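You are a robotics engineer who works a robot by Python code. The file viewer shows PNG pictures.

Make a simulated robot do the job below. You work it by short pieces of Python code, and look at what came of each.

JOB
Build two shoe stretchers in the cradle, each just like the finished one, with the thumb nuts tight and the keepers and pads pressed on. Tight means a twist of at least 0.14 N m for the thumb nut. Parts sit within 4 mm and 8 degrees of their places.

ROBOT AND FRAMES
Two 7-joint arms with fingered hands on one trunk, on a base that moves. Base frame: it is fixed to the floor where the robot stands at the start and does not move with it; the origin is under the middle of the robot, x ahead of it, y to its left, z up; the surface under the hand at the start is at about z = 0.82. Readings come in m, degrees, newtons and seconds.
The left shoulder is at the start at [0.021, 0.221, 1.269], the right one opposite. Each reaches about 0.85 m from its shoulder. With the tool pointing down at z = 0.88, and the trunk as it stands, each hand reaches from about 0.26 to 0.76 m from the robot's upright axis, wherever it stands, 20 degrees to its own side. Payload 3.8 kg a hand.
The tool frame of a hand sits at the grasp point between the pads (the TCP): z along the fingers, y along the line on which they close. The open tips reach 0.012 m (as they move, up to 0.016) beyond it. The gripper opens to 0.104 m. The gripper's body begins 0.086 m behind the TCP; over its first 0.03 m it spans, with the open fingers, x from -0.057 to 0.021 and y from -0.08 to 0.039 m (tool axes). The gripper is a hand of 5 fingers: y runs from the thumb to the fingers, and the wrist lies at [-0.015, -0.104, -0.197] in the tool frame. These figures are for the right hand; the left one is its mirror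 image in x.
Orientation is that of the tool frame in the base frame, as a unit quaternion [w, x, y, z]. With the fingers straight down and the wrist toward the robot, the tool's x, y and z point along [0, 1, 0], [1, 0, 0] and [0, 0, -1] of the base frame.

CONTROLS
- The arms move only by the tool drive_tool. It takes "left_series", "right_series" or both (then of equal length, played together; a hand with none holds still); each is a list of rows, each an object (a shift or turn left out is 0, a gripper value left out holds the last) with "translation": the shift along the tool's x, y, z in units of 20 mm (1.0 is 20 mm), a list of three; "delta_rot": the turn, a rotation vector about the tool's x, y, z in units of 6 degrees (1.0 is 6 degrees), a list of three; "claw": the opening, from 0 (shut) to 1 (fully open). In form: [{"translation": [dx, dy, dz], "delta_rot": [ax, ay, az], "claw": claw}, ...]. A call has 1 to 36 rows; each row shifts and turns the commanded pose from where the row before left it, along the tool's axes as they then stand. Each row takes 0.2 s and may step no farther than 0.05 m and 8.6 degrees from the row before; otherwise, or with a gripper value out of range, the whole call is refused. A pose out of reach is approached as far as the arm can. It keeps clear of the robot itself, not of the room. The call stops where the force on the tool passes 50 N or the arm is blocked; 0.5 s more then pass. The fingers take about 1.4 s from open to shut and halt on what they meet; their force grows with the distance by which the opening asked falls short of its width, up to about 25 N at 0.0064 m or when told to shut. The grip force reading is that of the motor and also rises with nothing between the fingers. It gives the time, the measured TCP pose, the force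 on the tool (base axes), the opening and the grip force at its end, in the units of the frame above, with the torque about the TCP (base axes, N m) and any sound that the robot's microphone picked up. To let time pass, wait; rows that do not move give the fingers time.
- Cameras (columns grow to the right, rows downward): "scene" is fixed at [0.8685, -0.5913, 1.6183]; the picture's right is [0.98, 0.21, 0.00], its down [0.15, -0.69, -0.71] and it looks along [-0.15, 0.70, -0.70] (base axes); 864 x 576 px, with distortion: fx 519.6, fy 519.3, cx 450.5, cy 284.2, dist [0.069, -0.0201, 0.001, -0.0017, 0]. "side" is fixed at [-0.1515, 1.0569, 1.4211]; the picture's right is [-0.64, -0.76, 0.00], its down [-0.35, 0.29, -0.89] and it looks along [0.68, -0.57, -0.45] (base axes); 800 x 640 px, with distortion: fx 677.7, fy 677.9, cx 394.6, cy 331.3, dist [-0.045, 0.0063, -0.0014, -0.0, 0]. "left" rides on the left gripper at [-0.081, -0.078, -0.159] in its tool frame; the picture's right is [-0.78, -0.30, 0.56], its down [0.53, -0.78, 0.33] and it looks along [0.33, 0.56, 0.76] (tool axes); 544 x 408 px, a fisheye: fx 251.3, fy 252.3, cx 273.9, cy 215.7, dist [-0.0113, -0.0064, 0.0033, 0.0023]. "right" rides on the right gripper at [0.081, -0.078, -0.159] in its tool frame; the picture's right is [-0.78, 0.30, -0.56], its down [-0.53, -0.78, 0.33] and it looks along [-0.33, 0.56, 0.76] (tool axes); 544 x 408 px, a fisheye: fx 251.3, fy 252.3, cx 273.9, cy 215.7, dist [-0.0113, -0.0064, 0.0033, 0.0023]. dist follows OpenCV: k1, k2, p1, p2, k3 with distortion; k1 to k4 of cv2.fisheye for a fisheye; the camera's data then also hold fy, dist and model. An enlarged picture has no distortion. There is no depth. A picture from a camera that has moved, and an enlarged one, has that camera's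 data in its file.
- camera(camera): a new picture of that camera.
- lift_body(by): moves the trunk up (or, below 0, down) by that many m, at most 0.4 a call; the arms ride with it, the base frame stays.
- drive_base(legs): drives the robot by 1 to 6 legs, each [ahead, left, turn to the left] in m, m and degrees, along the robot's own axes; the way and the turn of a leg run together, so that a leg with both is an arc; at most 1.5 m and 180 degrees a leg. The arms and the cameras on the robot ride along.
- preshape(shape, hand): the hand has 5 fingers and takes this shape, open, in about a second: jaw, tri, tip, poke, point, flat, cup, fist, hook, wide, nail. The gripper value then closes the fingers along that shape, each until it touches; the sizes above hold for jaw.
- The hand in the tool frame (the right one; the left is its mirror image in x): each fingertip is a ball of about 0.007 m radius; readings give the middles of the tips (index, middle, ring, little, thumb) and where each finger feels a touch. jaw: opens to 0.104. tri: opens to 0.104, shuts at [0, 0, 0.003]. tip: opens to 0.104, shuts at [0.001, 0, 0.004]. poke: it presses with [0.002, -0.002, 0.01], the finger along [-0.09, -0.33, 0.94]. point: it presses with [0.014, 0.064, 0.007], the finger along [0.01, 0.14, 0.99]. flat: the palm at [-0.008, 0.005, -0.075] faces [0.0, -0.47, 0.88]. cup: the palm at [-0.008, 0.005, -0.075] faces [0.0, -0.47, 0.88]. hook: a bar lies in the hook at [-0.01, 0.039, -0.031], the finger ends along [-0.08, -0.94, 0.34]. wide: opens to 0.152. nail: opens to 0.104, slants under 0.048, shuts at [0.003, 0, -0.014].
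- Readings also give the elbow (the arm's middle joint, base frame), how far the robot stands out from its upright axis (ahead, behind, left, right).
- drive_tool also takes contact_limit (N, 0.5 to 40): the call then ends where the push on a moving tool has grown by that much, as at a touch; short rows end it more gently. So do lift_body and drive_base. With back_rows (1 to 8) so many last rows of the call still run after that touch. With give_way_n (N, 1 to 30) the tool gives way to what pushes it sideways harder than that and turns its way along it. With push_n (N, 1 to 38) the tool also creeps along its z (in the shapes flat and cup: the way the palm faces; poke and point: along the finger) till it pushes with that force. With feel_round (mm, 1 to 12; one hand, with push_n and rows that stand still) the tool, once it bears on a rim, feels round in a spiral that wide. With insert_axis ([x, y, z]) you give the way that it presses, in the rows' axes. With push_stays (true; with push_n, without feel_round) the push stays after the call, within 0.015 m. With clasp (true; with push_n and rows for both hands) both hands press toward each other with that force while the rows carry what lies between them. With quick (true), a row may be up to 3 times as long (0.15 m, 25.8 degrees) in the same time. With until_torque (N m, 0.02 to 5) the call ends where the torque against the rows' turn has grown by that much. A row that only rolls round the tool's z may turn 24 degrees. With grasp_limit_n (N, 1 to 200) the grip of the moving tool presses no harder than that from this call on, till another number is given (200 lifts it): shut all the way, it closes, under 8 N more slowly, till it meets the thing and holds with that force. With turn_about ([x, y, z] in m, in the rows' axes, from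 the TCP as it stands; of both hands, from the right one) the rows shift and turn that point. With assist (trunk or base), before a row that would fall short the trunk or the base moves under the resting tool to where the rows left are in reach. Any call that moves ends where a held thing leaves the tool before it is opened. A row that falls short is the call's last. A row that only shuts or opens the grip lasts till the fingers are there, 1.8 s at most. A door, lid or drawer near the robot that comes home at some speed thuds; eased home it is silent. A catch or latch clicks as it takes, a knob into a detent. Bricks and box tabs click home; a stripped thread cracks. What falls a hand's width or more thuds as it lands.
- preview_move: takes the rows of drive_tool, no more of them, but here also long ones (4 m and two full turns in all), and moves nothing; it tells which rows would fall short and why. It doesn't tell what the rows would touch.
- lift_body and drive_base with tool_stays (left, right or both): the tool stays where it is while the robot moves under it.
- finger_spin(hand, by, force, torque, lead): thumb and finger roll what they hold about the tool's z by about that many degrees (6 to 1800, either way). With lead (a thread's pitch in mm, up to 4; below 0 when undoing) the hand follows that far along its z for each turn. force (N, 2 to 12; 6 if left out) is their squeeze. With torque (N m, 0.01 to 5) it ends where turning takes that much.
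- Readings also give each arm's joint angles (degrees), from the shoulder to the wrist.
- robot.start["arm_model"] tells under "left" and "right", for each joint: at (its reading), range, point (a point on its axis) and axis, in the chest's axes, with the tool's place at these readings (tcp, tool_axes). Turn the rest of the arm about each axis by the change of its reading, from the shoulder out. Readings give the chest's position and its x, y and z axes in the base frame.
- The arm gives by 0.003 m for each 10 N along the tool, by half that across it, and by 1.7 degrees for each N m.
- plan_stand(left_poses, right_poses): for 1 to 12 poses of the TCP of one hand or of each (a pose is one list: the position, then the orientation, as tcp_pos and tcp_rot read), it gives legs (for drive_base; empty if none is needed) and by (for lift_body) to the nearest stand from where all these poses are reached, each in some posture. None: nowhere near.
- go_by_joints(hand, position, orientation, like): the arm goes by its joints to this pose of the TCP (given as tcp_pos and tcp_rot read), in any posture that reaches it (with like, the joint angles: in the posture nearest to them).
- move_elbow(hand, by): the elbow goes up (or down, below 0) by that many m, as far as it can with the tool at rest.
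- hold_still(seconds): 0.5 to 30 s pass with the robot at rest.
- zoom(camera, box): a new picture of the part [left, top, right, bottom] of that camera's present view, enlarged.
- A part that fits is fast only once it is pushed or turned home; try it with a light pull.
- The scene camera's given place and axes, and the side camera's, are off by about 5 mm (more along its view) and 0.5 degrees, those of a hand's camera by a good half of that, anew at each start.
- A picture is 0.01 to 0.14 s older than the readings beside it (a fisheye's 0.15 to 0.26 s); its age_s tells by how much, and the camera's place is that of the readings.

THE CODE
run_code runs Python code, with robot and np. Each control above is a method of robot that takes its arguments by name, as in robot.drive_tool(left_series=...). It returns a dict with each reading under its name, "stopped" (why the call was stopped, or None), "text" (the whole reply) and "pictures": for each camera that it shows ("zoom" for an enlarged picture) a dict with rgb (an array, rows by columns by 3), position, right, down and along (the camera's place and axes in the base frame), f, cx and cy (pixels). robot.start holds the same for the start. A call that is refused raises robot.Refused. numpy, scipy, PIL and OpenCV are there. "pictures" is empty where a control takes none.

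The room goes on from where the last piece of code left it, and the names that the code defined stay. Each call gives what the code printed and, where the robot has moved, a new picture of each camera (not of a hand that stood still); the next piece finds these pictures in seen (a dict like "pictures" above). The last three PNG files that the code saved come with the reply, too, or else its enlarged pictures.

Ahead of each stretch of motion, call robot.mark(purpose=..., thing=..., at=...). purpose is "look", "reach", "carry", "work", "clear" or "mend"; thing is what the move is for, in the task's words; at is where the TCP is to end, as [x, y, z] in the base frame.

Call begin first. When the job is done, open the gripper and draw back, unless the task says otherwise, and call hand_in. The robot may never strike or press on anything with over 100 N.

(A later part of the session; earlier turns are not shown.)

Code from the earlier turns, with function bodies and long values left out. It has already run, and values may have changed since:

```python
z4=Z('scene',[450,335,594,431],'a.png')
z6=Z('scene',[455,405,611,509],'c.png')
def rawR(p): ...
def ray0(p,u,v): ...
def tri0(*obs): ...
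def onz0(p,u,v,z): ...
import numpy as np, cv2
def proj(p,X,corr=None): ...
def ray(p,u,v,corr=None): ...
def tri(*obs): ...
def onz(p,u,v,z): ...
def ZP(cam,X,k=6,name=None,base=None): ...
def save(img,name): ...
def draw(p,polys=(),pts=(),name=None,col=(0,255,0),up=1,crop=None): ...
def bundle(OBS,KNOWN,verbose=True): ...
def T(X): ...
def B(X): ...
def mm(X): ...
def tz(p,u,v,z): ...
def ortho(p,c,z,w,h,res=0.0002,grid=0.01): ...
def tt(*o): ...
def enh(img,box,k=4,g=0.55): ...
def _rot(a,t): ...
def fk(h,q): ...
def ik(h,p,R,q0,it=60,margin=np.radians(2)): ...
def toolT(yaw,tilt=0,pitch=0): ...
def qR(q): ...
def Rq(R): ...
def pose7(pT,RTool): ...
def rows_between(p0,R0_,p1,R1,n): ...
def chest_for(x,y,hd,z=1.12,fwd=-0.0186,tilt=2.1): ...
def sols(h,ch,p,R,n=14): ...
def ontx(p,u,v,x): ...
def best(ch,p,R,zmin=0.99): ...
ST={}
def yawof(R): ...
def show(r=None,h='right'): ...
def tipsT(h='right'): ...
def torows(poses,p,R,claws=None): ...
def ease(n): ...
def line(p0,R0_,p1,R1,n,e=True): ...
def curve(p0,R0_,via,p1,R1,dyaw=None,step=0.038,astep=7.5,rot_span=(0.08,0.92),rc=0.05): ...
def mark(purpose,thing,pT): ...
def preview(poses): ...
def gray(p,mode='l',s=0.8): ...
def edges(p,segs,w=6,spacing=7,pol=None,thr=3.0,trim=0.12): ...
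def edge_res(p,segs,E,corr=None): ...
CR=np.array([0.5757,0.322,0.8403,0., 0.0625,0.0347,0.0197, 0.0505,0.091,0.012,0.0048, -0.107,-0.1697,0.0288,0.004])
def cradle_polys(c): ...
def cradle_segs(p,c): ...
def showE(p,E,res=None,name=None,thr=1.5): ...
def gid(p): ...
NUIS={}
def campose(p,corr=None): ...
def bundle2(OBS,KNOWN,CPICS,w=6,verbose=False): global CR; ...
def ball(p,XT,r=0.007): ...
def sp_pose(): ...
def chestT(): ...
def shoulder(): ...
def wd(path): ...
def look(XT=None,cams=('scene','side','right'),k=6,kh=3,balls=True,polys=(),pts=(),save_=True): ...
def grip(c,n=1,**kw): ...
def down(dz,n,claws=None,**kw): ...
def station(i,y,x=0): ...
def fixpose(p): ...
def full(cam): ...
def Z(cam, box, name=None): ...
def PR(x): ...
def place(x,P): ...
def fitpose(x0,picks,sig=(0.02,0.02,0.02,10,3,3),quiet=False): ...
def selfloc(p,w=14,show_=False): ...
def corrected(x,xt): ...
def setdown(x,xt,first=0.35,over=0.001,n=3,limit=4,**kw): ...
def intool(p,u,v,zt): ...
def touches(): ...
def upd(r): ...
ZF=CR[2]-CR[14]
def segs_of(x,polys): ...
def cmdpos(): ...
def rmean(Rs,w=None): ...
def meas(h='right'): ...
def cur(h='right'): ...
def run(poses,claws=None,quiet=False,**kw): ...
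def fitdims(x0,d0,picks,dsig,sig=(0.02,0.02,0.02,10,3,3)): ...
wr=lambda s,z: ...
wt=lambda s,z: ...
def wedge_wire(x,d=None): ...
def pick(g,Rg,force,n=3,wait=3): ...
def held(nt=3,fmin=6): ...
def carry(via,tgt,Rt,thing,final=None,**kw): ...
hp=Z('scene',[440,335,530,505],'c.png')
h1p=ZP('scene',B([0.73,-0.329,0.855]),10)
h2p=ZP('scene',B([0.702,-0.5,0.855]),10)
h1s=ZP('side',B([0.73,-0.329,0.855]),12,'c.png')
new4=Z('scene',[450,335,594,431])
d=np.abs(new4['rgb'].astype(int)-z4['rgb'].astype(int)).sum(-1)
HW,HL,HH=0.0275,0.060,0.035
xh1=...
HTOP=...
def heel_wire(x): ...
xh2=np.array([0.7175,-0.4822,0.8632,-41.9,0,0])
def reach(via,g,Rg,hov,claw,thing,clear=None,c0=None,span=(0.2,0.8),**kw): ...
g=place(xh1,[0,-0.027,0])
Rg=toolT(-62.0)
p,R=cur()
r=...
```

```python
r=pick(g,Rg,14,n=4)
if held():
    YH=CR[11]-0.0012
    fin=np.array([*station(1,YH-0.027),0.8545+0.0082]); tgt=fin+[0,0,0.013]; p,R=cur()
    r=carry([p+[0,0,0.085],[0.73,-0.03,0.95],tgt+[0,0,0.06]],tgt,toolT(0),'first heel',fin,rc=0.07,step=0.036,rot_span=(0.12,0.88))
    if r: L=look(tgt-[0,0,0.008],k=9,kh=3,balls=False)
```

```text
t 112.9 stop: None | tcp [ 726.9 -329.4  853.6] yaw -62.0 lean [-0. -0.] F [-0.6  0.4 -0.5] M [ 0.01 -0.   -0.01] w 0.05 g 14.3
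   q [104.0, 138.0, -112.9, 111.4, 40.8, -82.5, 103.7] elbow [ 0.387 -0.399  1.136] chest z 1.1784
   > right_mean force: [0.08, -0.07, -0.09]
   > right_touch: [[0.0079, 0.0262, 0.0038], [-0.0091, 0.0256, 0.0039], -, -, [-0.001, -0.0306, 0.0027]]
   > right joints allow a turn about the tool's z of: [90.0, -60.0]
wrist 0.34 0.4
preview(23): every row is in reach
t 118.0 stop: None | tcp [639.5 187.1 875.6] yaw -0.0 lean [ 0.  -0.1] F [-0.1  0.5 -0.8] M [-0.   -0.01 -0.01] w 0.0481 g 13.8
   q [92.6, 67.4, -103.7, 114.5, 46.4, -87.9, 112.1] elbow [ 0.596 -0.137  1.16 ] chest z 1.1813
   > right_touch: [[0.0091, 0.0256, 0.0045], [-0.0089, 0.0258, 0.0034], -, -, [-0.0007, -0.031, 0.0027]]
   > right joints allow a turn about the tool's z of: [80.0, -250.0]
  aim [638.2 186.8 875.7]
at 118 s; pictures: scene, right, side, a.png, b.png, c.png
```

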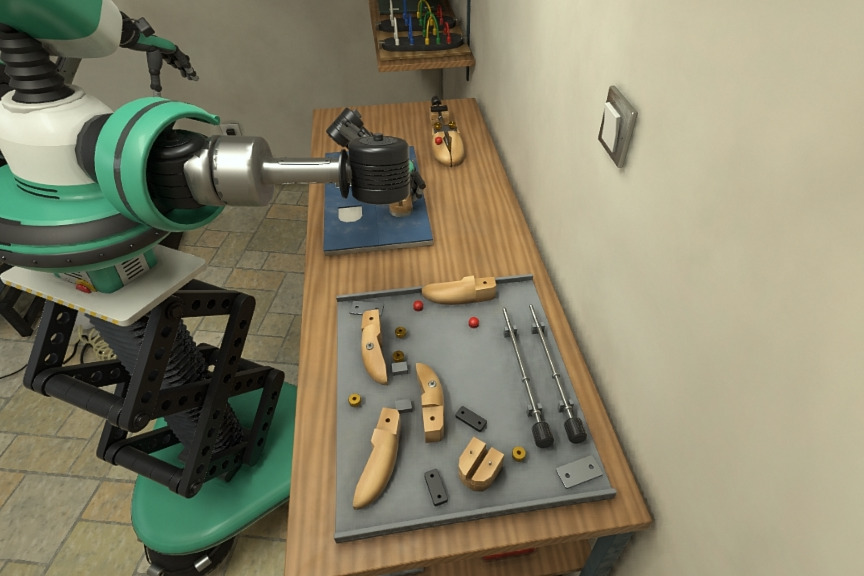

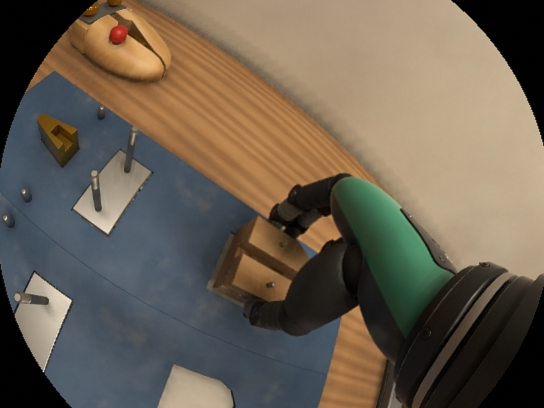

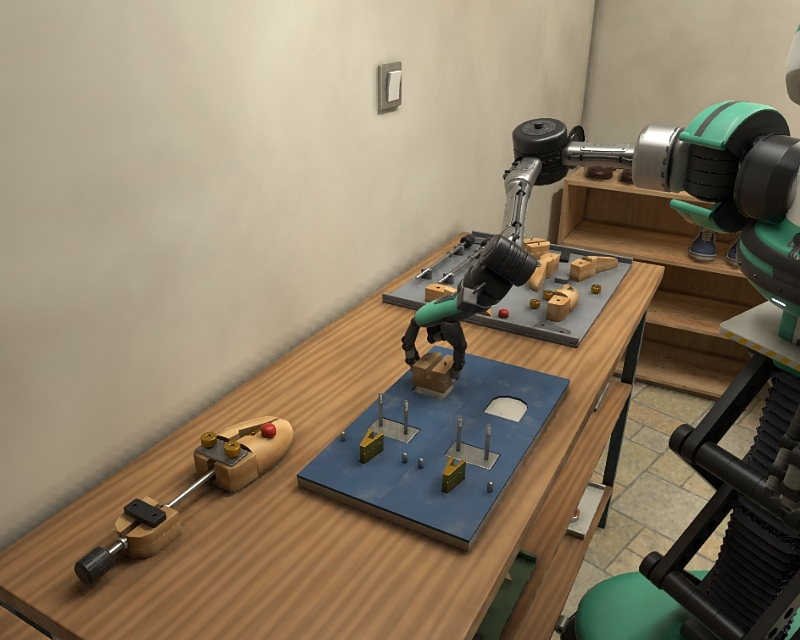

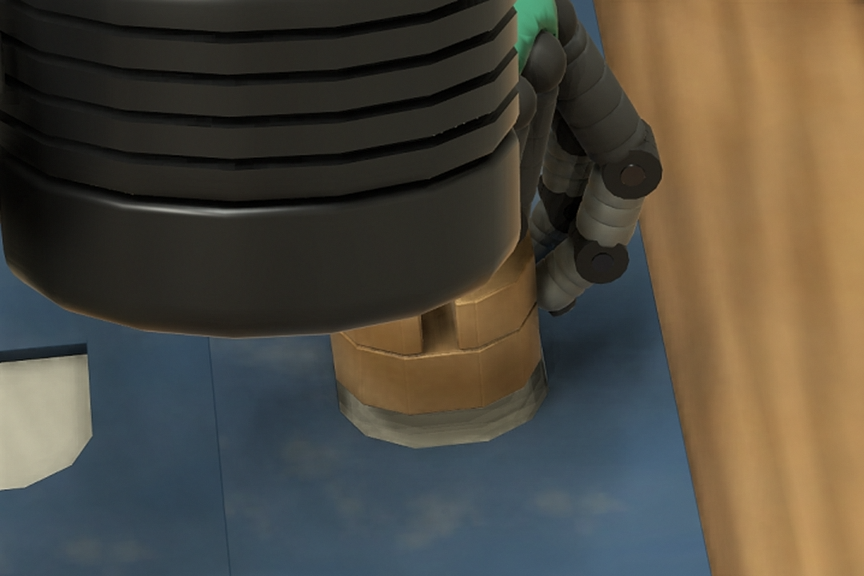

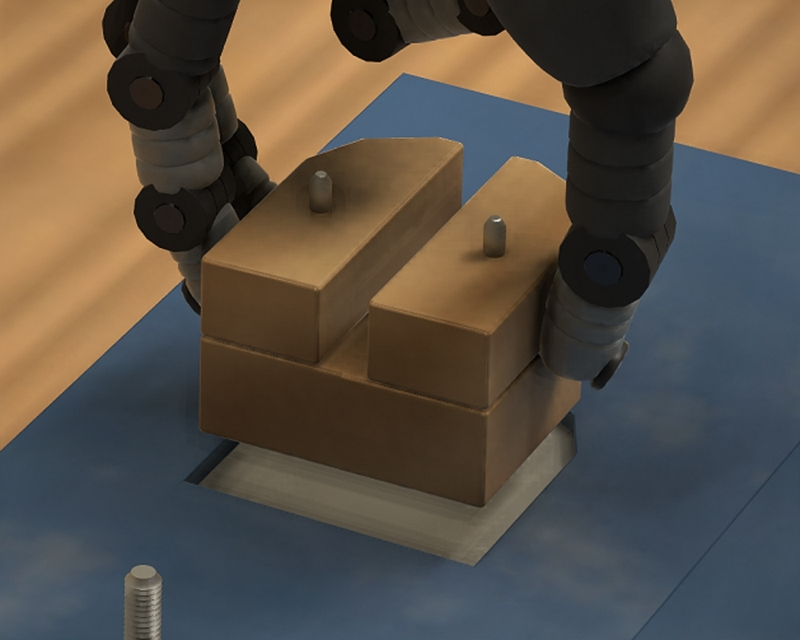

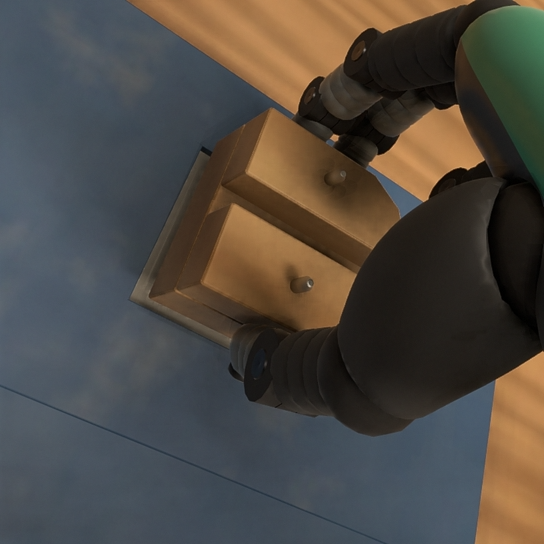

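```python
sc_,sd_,hr_=L['scene'],L['side'],L['right']
zr=ZP('right',B([0.58,0.25,0.84]),1.5); selfloc(zr,w=8)
pk=[(sd_,[HW,0,0],201,260),(sd_,[-HW,0,0],490,333),(sd_,[HW,0,-HH],200,430),(sd_,[-HW,0,-HH],484,507),(sd_,[0.017,-0.0256,0.0073],321,174),(sd_,[-0.017,-0.0256,0.0073],495,219),(sd_,[0.005,-HL,0],463,143),
 (sc_,[-0.0095,-HL,-HH],411,415),(sc_,[0.0095,-HL,-HH],481,408)]
x=fitpose([0.637,0.214,0.884,0,0,0],pk)
x=fitpose(x,pk+[(hr_,[HW,0,0],271,108),(hr_,[-HW,0,0],200,283),(hr_,[-HW,0,-HH],149,296),(hr_,[-0.017,-0.0256,0.0073],310,283)])
draw(sc_,heel_wire(x),name='a.png'); draw(sd_,heel_wire(x),name='b.png')
```

```text
selfloc [-0.09 -0.8   0.8 ] [5.2 0.7 0.6] inliers 83 of 92
pose [636.8 213.2 885.9] [ 0.9  -0.01  0.36] res [ 2.3 -0.2 -1.5  0.7  1.7  0.  -1.4 -0.5  0.   0.6  0.4 -0.8 -1.2  0.5  0.2 -0.2  0.3 -0.5]
pose [637.3 211.8 885.3] [ 0.79 -0.01  0.49] res [ 3.2 -1.6 -1.2 -1.2  3.  -1.4 -0.7 -2.4  0.9 -0.7  0.9 -2.4 -0.3 -0.6  2.1  4.2  2.2  4.  -6.2 -0.5 -3.8 -2.8 -1.6  0.4 -5.4 -3.3]
at 118 s; pictures: a.png, b.png
```

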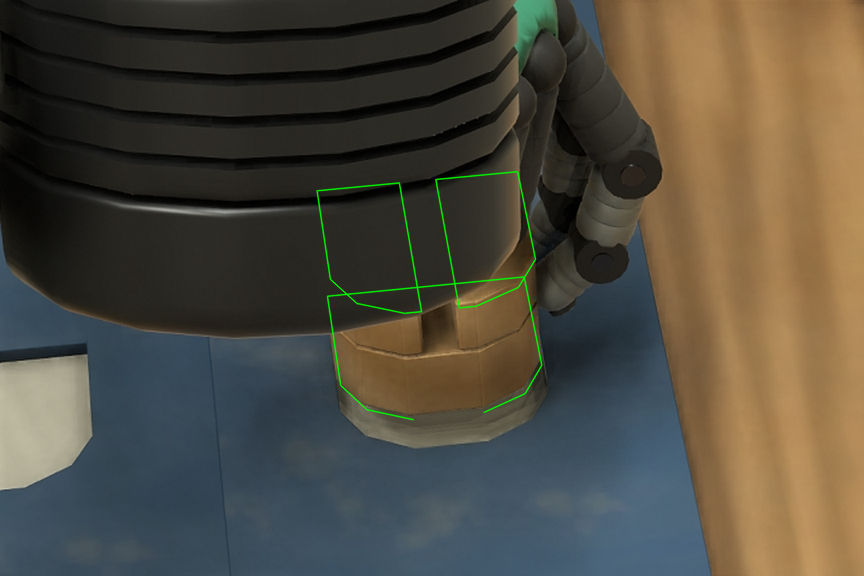

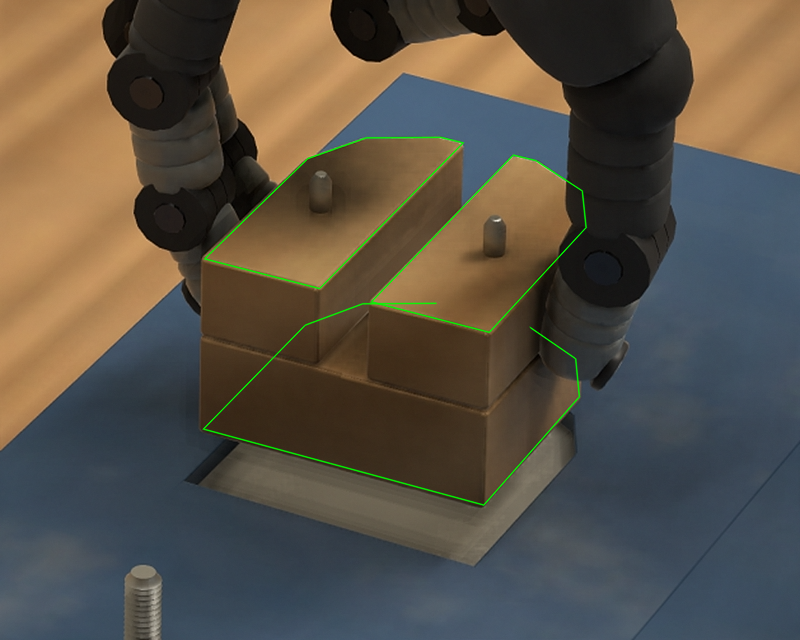

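```python
NUIS.pop(gid(zr),None)
x=fitpose([0.637,0.214,0.884,0,0,0],pk)
xt=np.array([*station(1,YH),ZF+HH,0,0,0])
r=setdown(x,xt,first=0.3,over=0.001,n=3,limit=4)
L=look([*station(1,YH-0.03),0.855],cams=('scene','side'),k=9,balls=False,save_=False)
draw(L['scene'],heel_wire(xt),name='a.png'); draw(L['side'],heel_wire(xt),name='b.png')
h2p=ZP('scene',B([0.702,-0.5,0.855]),10); draw(h2p,heel_wire(xh2),name='c.png')
```

```text
pose [636.8 213.2 885.9] [ 0.9  -0.01  0.36] res [ 2.3 -0.2 -1.5  0.7  1.7  0.  -1.4 -0.5  0.   0.6  0.4 -0.8 -1.2  0.5  0.2 -0.2  0.3 -0.5]
t 119.2 stop: None | tcp [640.2 187.3 860.8] yaw -0.9 lean [-0.3 -0.1] F [ 0.4 -1.3  0. ] M [-0.03  0.01 -0.01] w 0.0486 g 14.2
   q [92.6, 66.1, -106.2, 113.3, 45.3, -86.7, 114.3] elbow [ 0.6   -0.133  1.159] chest z 1.181
   > right_touch: [[0.0088, 0.0243, 0.0038], [-0.0089, 0.0256, 0.0041], -, -, [-0.0001, -0.0312, 0.0026]]
   > right joints allow a turn about the tool's z of: [80.0, -250.0]
  z over target 0.9 xy [-1. -1.]
at 119 s; pictures: scene, right, side, a.png, b.png, c.png
```

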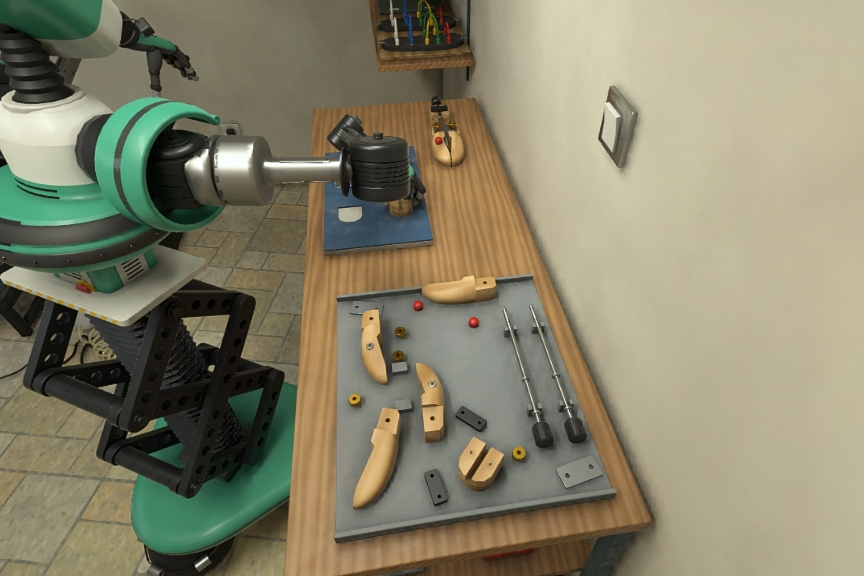

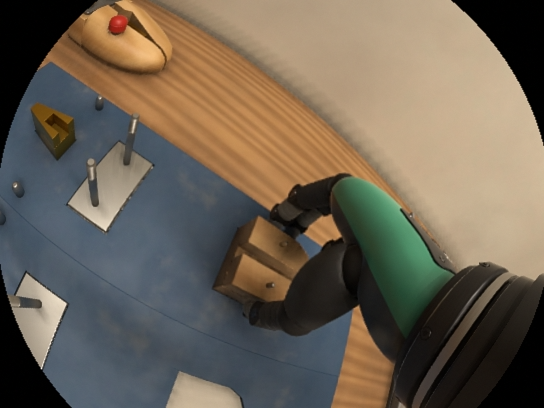

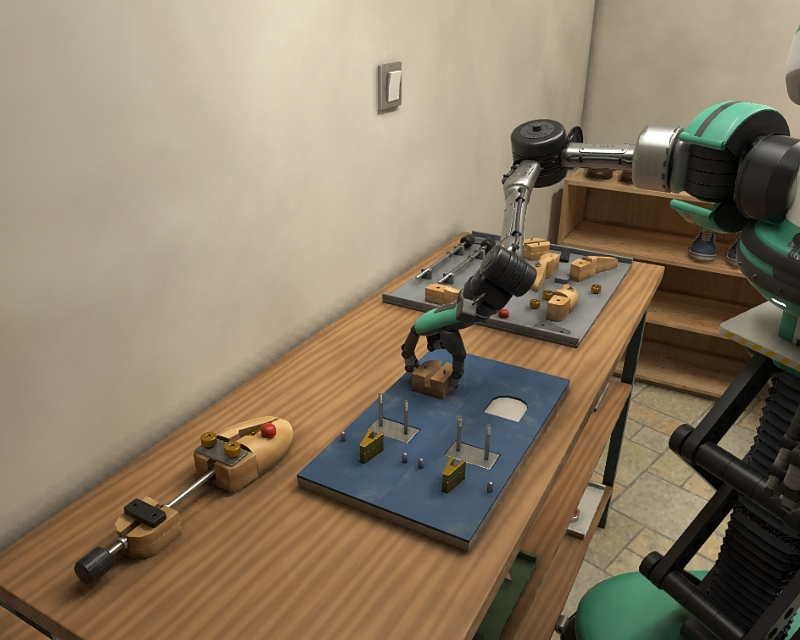

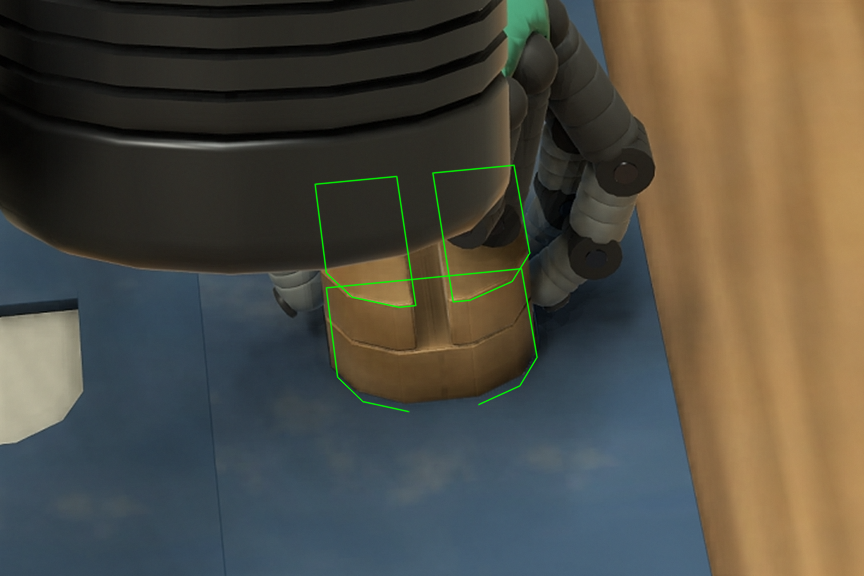

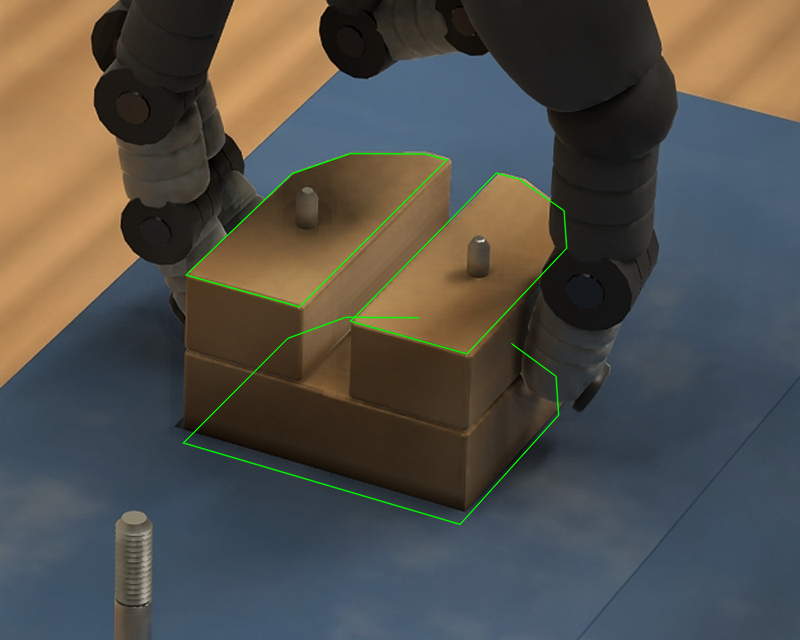

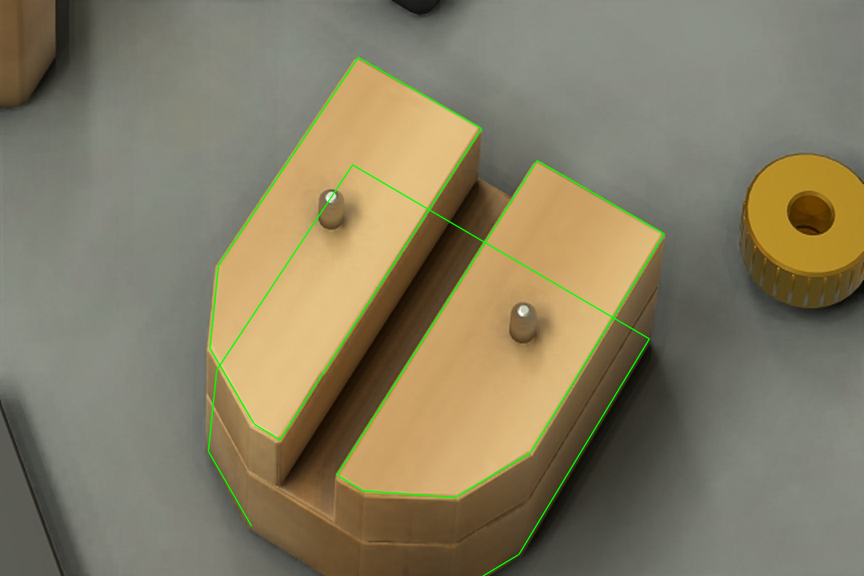

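```python
p,R=cur(); mark('clear','first heel',p+[0,0,0.06])
r=grip(0.69,quiet=True)
g=place(xh2,[0,-0.027,0])+[0.001,-0.001,0]; g[2]=0.8545; Rg=toolT(xh2[3]); p,R=cur()
r=reach([p+[0,0,0.075],[0.74,-0.05,0.94],[0.75,-0.30,0.94],g+[0,0,0.08]],g,Rg,0.03,0.69,'second heel',c0=0.69,rc=0.07,rot_span=(0.15,0.85))
if r: L=look(g,cams=('scene','right'),k=8,kh=3,polys=[place(xh2,P) for P in HTOP])
```

```text
wrist 0.33 0.46
preview(27): every row is in reach
t 126.8 stop: None | tcp [ 700.  -503.2  884.3] yaw -41.9 lean [0.1 0. ] F [-0.  -0.1  0.9] M [-0.01  0.   -0.03] w 0.0714 g 0.1
   q [47.0, 139.7, -114.5, 96.9, 68.4, -13.4, 90.5] elbow [ 0.41  -0.349  1.326] chest z 1.1795
   > right joints allow a turn about the tool's z of: [130.0, -110.0]
  aim [ 700.5 -503.3  884.5]
at 127 s; pictures: scene, right, side, a.png, b.png
```

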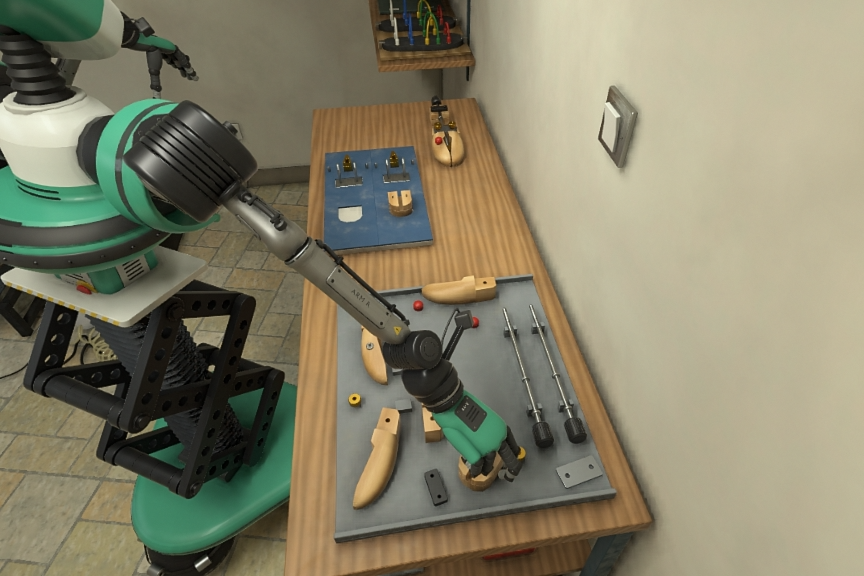

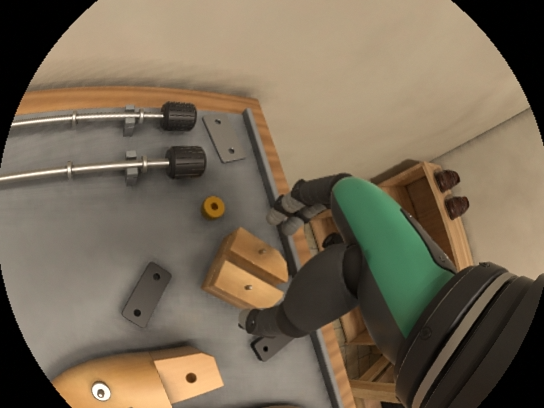

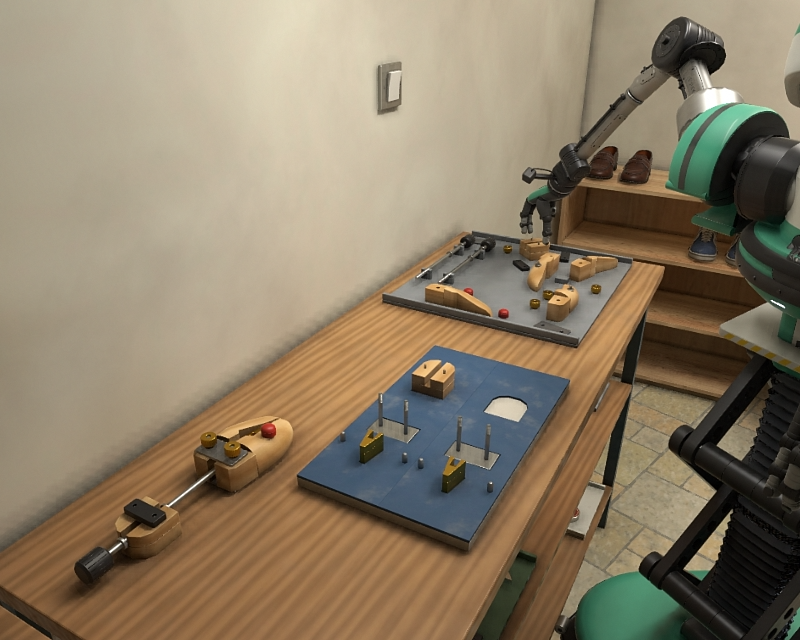

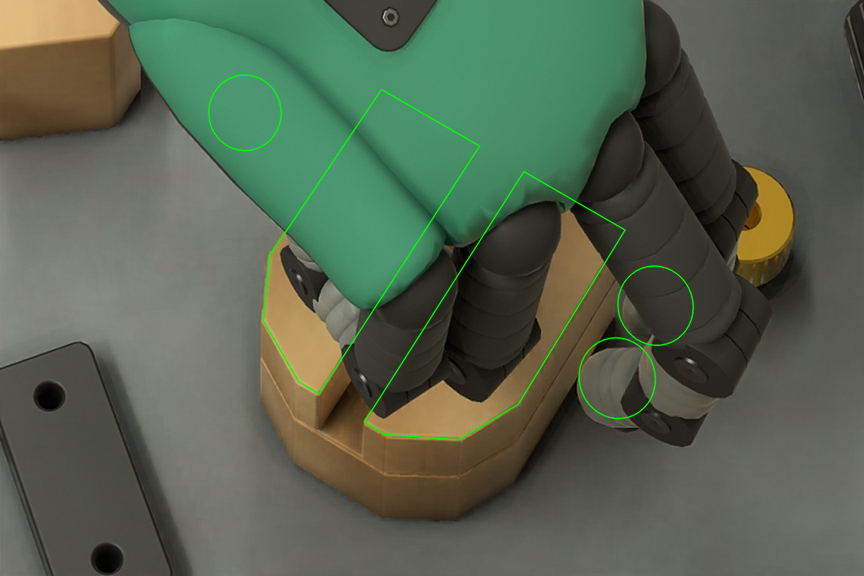

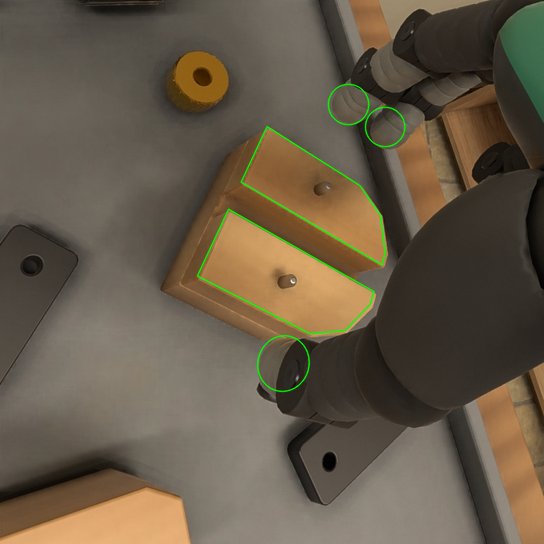

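```python
def pick(g,Rg,force,n=3,wait=3):
    p,R=cur(); pa=line(p,R,g,Rg,n); r=preview(pa)
    if 'every row' not in r['text']: raise RuntimeError('no way down')
    r=run(pa,quiet=True)
    r=grip(0,n=1+wait,grasp_limit_n=force); return r
r=pick(g,Rg,14,n=4)
if held():
    fin=np.array([*station(0,YH-0.028,0.0015),0.8545+0.0082]); tgt=fin+[0,0,0.012]; p,R=cur()
    r=carry([p+[0,0,0.085],[0.74,-0.25,0.945],[0.69,0.05,0.95],tgt+[0,0,0.075]],tgt,toolT(0),'second heel',fin,rc=0.08,step=0.038,rot_span=(0.1,0.6))
    if r: L=look(tgt-[0,0,0.008],k=9,kh=3,balls=False)
```

```text
preview(4): every row is in reach
t 130.3 stop: None | tcp [ 700.3 -503.5  854.5] yaw -41.9 lean [0. 0.] F [-0.2 -0.2 -0.5] M [-0.02  0.03 -0.02] w 0.0492 g 14.1
   q [55.1, 137.9, -118.1, 94.8, 59.8, -16.4, 94.8] elbow [ 0.407 -0.37   1.296] chest z 1.1795
   > right_mean force: [0.1, -0.11, 0.06]
   > right_touch: [[0.0093, 0.0266, 0.0043], [-0.0089, 0.0269, 0.0043], -, -, [0.0001, -0.0292, 0.0031]]
   > right joints allow a turn about the tool's z of: [120.0, -100.0]
wrist 0.3 0.46
preview(30): right hand would fall short: row 9, 10 (row 9: joint 2, 7 at its end (1 is at the shoulder); short by 0.023 m and 2.0 degrees; another posture of the arm reaches the last pose; with assist the robot looks for a place from which the rows are in reach)
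at 130 s; pictures: scene, right, side
```

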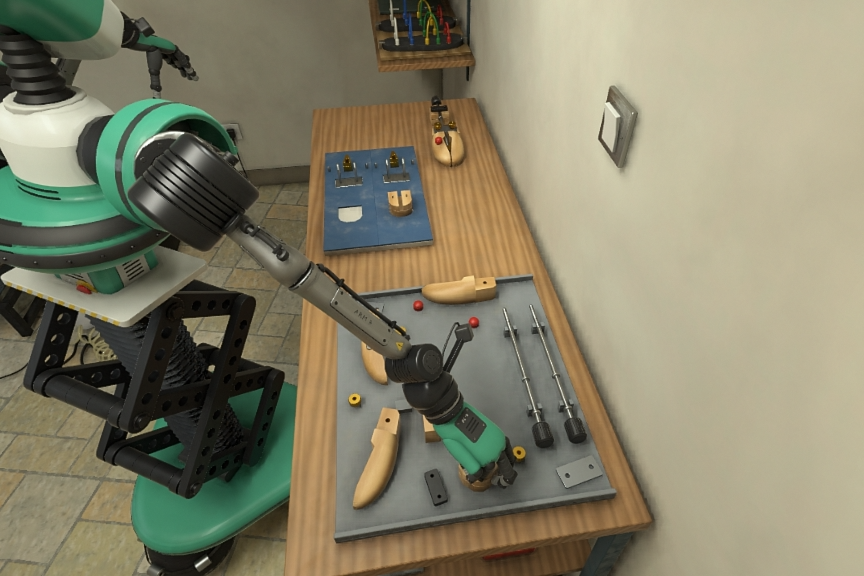

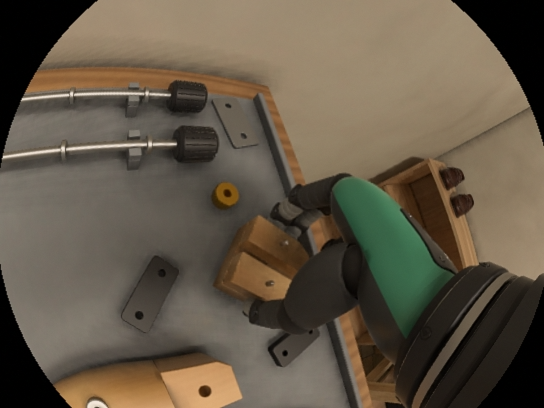

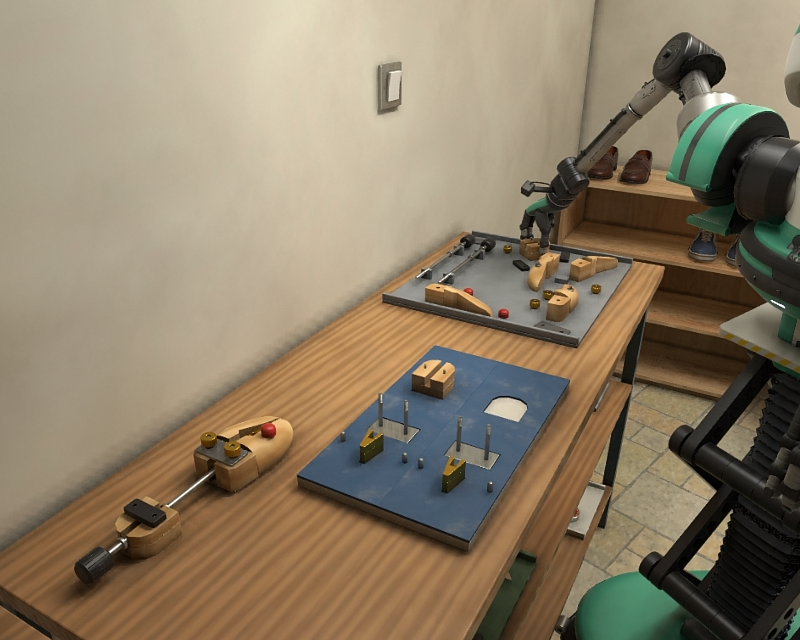

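```python
def plan(vias,tgt,Rt,spans,**kw):
    p,R=cur()
    for via in vias:
        for sp in spans:
            path=curve(p,R,via,tgt,Rt,rot_span=sp,**kw); r=preview(path)
            if 'every row' in r['text']: print('span',sp,'wrist',wd(path).min(),wd(path).max()); return path
    return None
p,R=cur()
path=plan([[p+[0,0,0.085],[0.76,-0.28,0.945],[0.72,0.03,0.95],tgt+[0,0,0.075]]],tgt,toolT(0),[(0.3,0.8),(0.4,0.85),(0.2,0.8)],rc=0.08,step=0.038)
if path:
    mark('carry','second heel',fin); r=run(path); print(mm(tgt)); L=look(tgt-[0,0,0.008],k=9,kh=3,balls=False)
```

```text
preview(31): every row is in reach
span (0.3, 0.8) wrist 0.3 0.46
t 137.0 stop: None | tcp [514.2 187.2 872.9] yaw -0.1 lean [ 0.  -0.1] F [-0.4  0.1 -0.8] M [-0.02 -0.    0.03] w 0.0482 g 13.6
   q [-54.2, 138.5, 38.0, 127.4, 64.2, -81.2, 144.8] elbow [ 0.567 -0.035  1.271] chest z 1.1813
   > right_touch: [[0.0092, 0.0267, 0.0038], [-0.0086, 0.0273, 0.0042], -, -, [-0.0003, -0.029, 0.003]]
   > right joints allow a turn about the tool's z of: [40.0, -360.0]
[514.5 185.8 874.7]
at 137 s; pictures: scene, right, side, a.png, b.png, c.png
```

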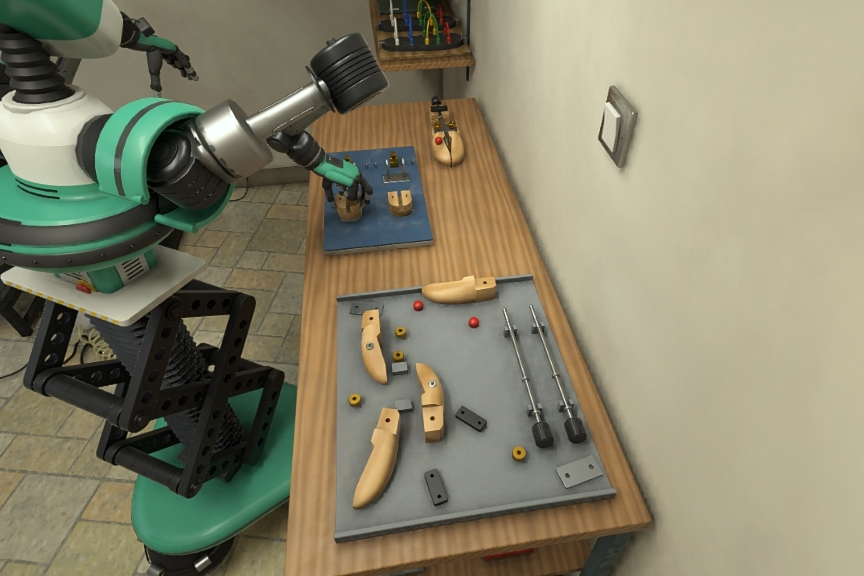

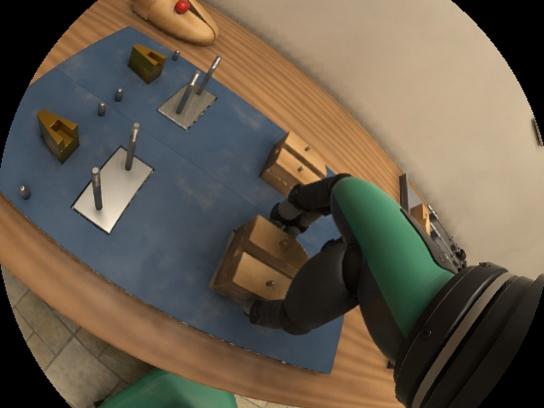

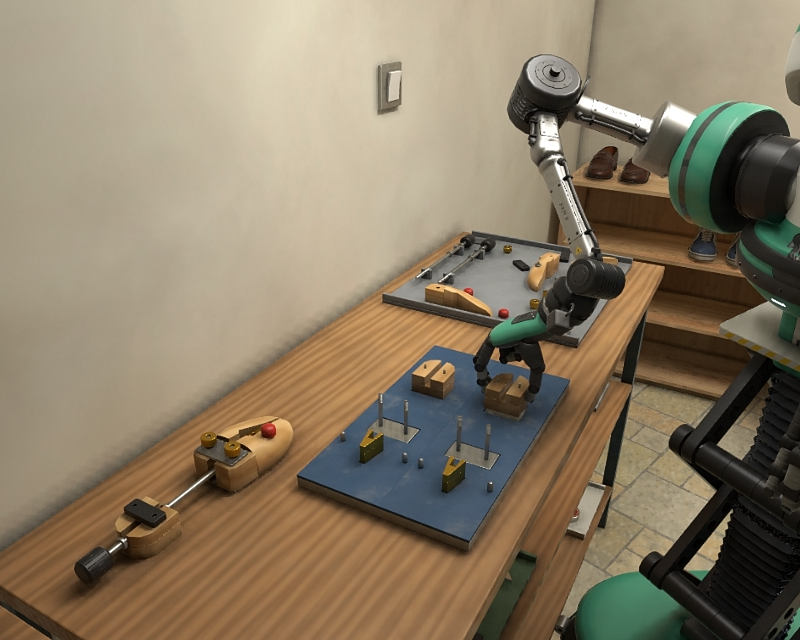

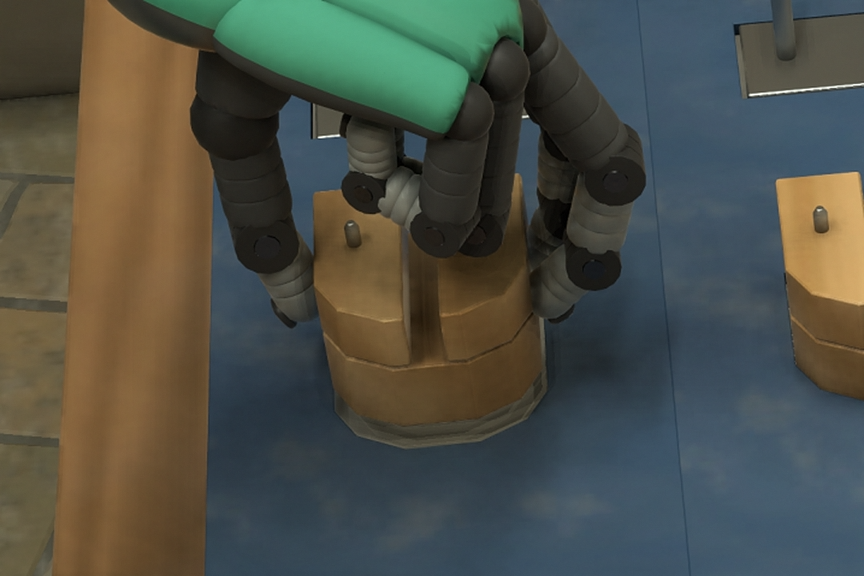

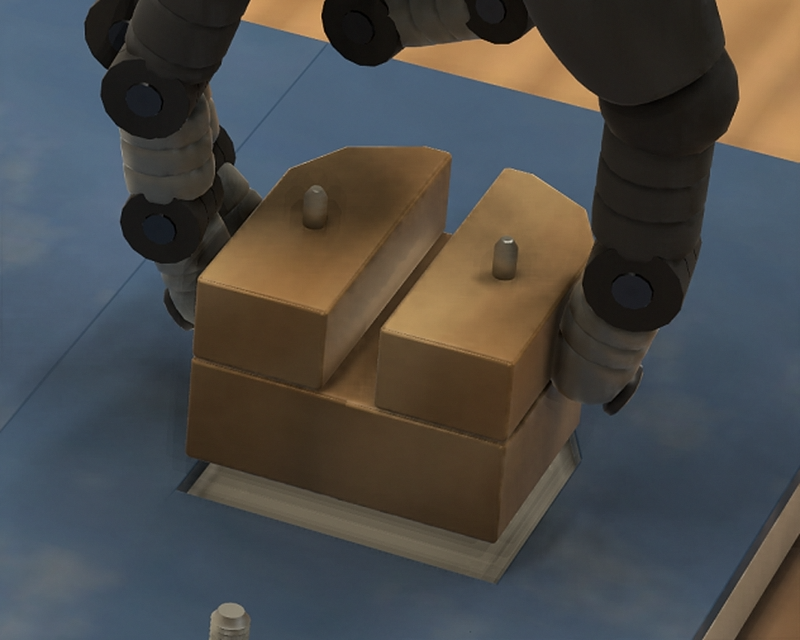

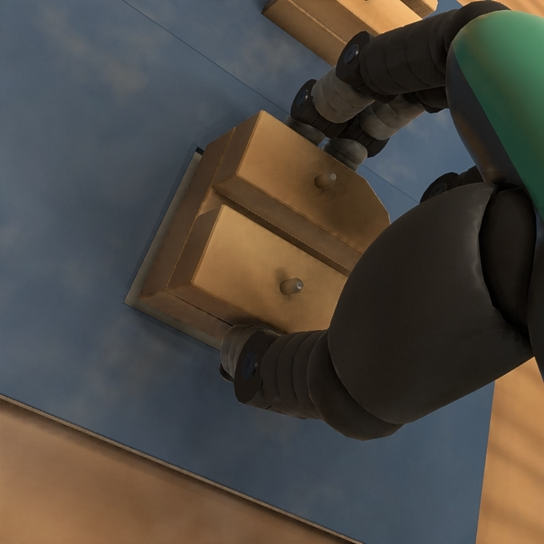

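```python
sc_,sd_=L['scene'],L['side']
pk=[(sd_,[HW,0,0],197,279),(sd_,[-HW,0,0],513,364),(sd_,[HW,0,-HH],186,455),(sd_,[-HW,0,-HH],496,543),(sd_,[0.017,-0.0256,0.0073],315,189),(sd_,[-0.017,-0.0256,0.0073],506,241),(sd_,[0.005,-HL,0],452,152),
 (sc_,[-0.017,-0.0256,0.0073],351,224),(sc_,[-HW,0,0],313,192),(sc_,[HW,0,0],520,174),(sc_,[-0.005,-HL,0],404,321),(sc_,[0.005,-HL,0],440,318),(sc_,[-0.0095,-HL,-HH],402,426)]
x=fitpose([0.513,0.214,0.884,0,0,0],pk)
xt=np.array([*station(0,YH),ZF+HH,0,0,0])
r=setdown(x,xt,first=0.2,over=0.001,n=3,limit=4)
L=look([*station(0,YH-0.03),0.855],cams=('side',),k=9,balls=False,save_=False)
draw(L['side'],heel_wire(xt),name='a.png')
spa=ZP('scene',B([0.838,-0.27,0.848]),6,'b.png'); spb=ZP('scene',B([0.838,-0.42,0.848]),6,'c.png')
```

```text
pose [513.3 213.6 881.9] [-0.01  0.38  0.44] res [ 2.2  0.3 -1.9 -0.6  1.3 -0.1 -1.9 -1.2  1.3  0.6  0.7 -1.8 -1.9  3.  -0.6 -0.3  1.3  1.8 -1.2  1.7 -1.9 -1.6  0.5 -2.2  1.3  0.4]
t 138.6 stop: stopped in row 4 (right hand): the force on the tool changed by as much as was asked; the commanded pose now lies on the row's line, as far along as the tool got | tcp [514.9 187.9 864.8] yaw -0.1 lean [-0.4 -0.4] F [ 0.1 -0.8  1.2] M [0.05 0.05 0.04] w 0.0483 g 13.8
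   q [-55.6, 139.4, 37.6, 126.8, 63.0, -80.8, 146.0] elbow [ 0.568 -0.025  1.268] chest z 1.1813
   > right_touch: [[0.0097, 0.0275, 0.0046], [-0.0088, 0.0266, 0.0054], -, -, [0.0002, -0.0289, 0.0031]]
   > right joints allow a turn about the tool's z of: [40.0, -360.0]
   > stopped in row 4 (right hand): the force on the tool changed by as much as was asked; the commanded pose now lies on the row's line, as far along as the tool got
  z over target 2.3 xy [1.  0.5]
at 139 s; pictures: scene, right, side, a.png, b.png, c.png
```

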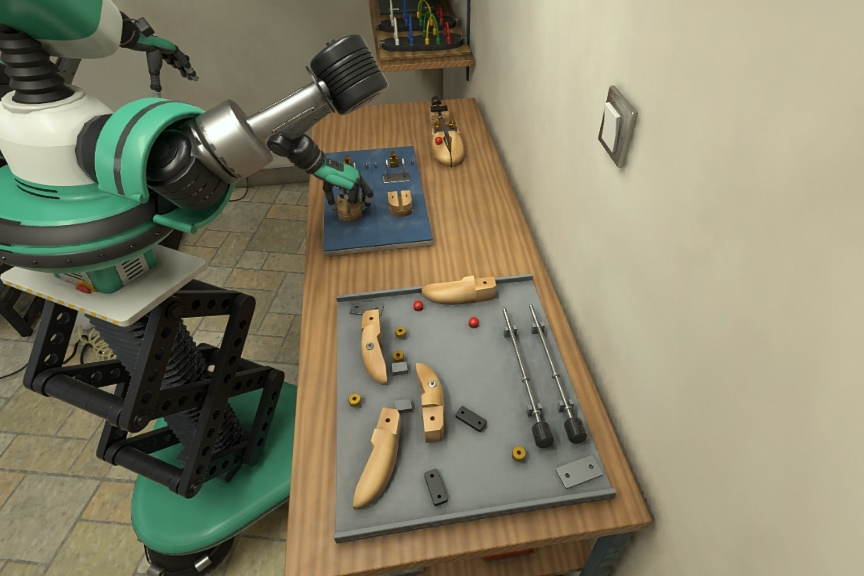

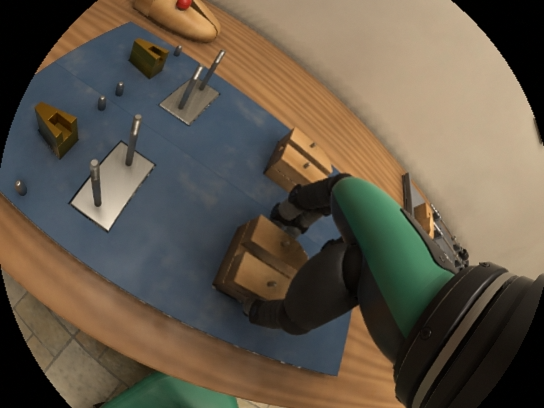

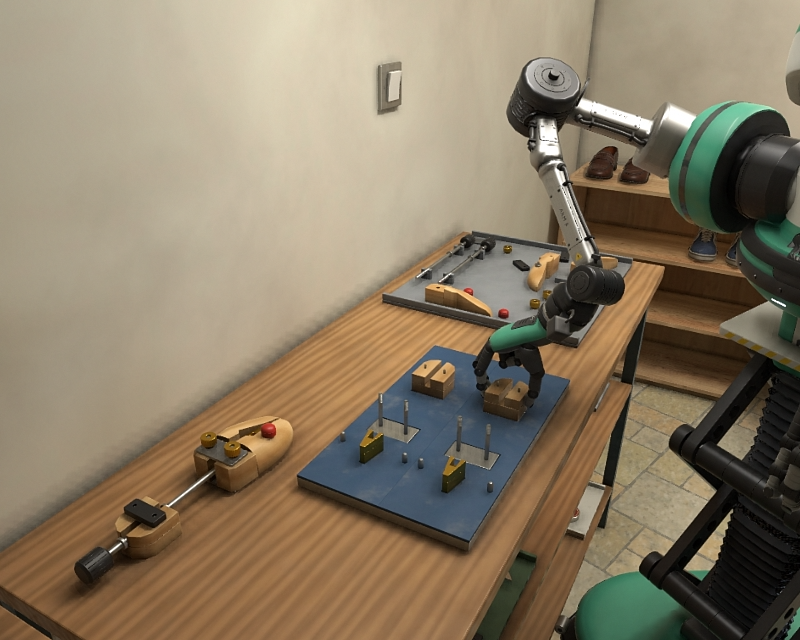

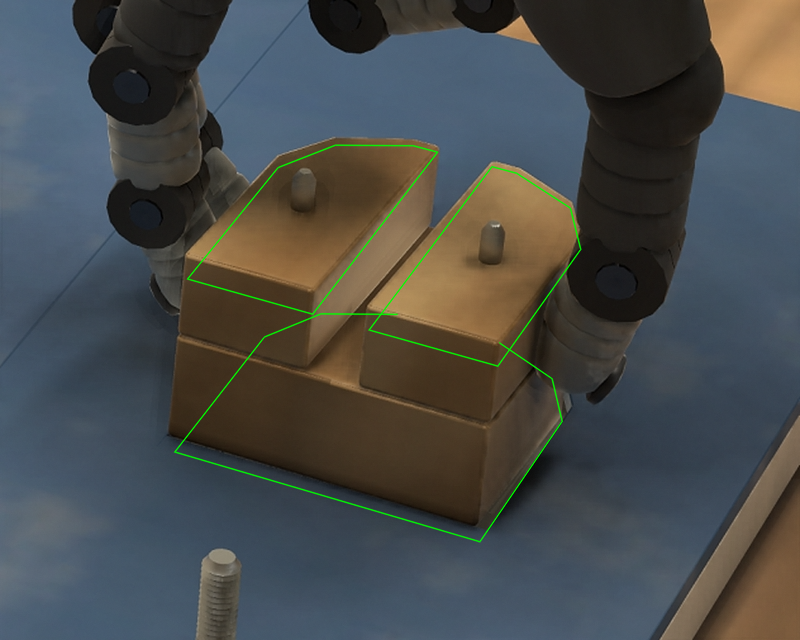

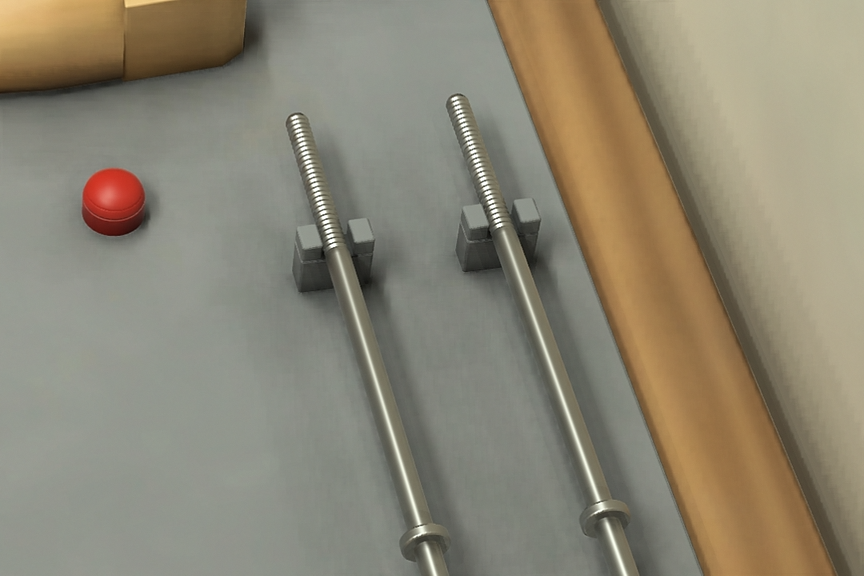

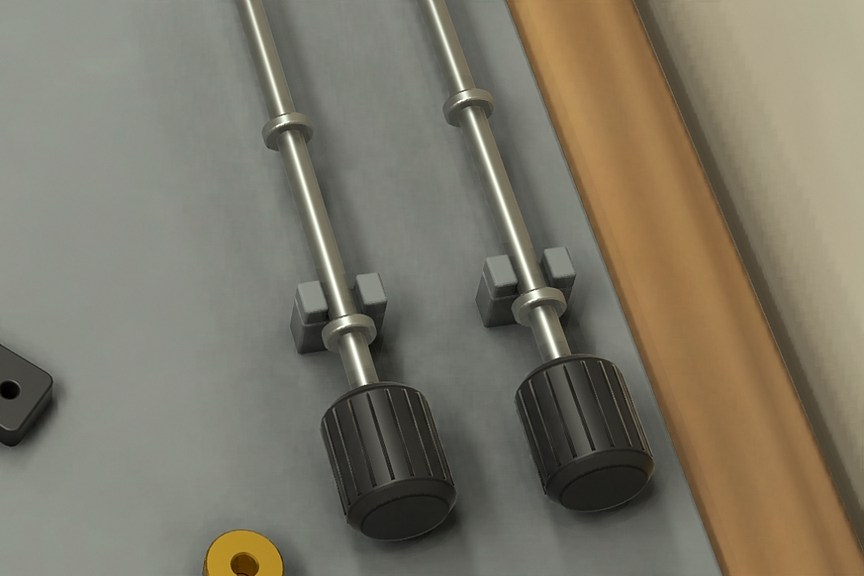

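```python
sd_=L['side']; sc_=ZP('scene',B([*station(0,YH-0.03),0.855]),9,'a.png')
zz=ZP('side',B([*station(0,YH),0.843]),12,'b.png'); zh=ZP('right',B([*station(0,YH),0.843]),5,'c.png')
```

```text
at 139 s; pictures: a.png, b.png, c.png
```

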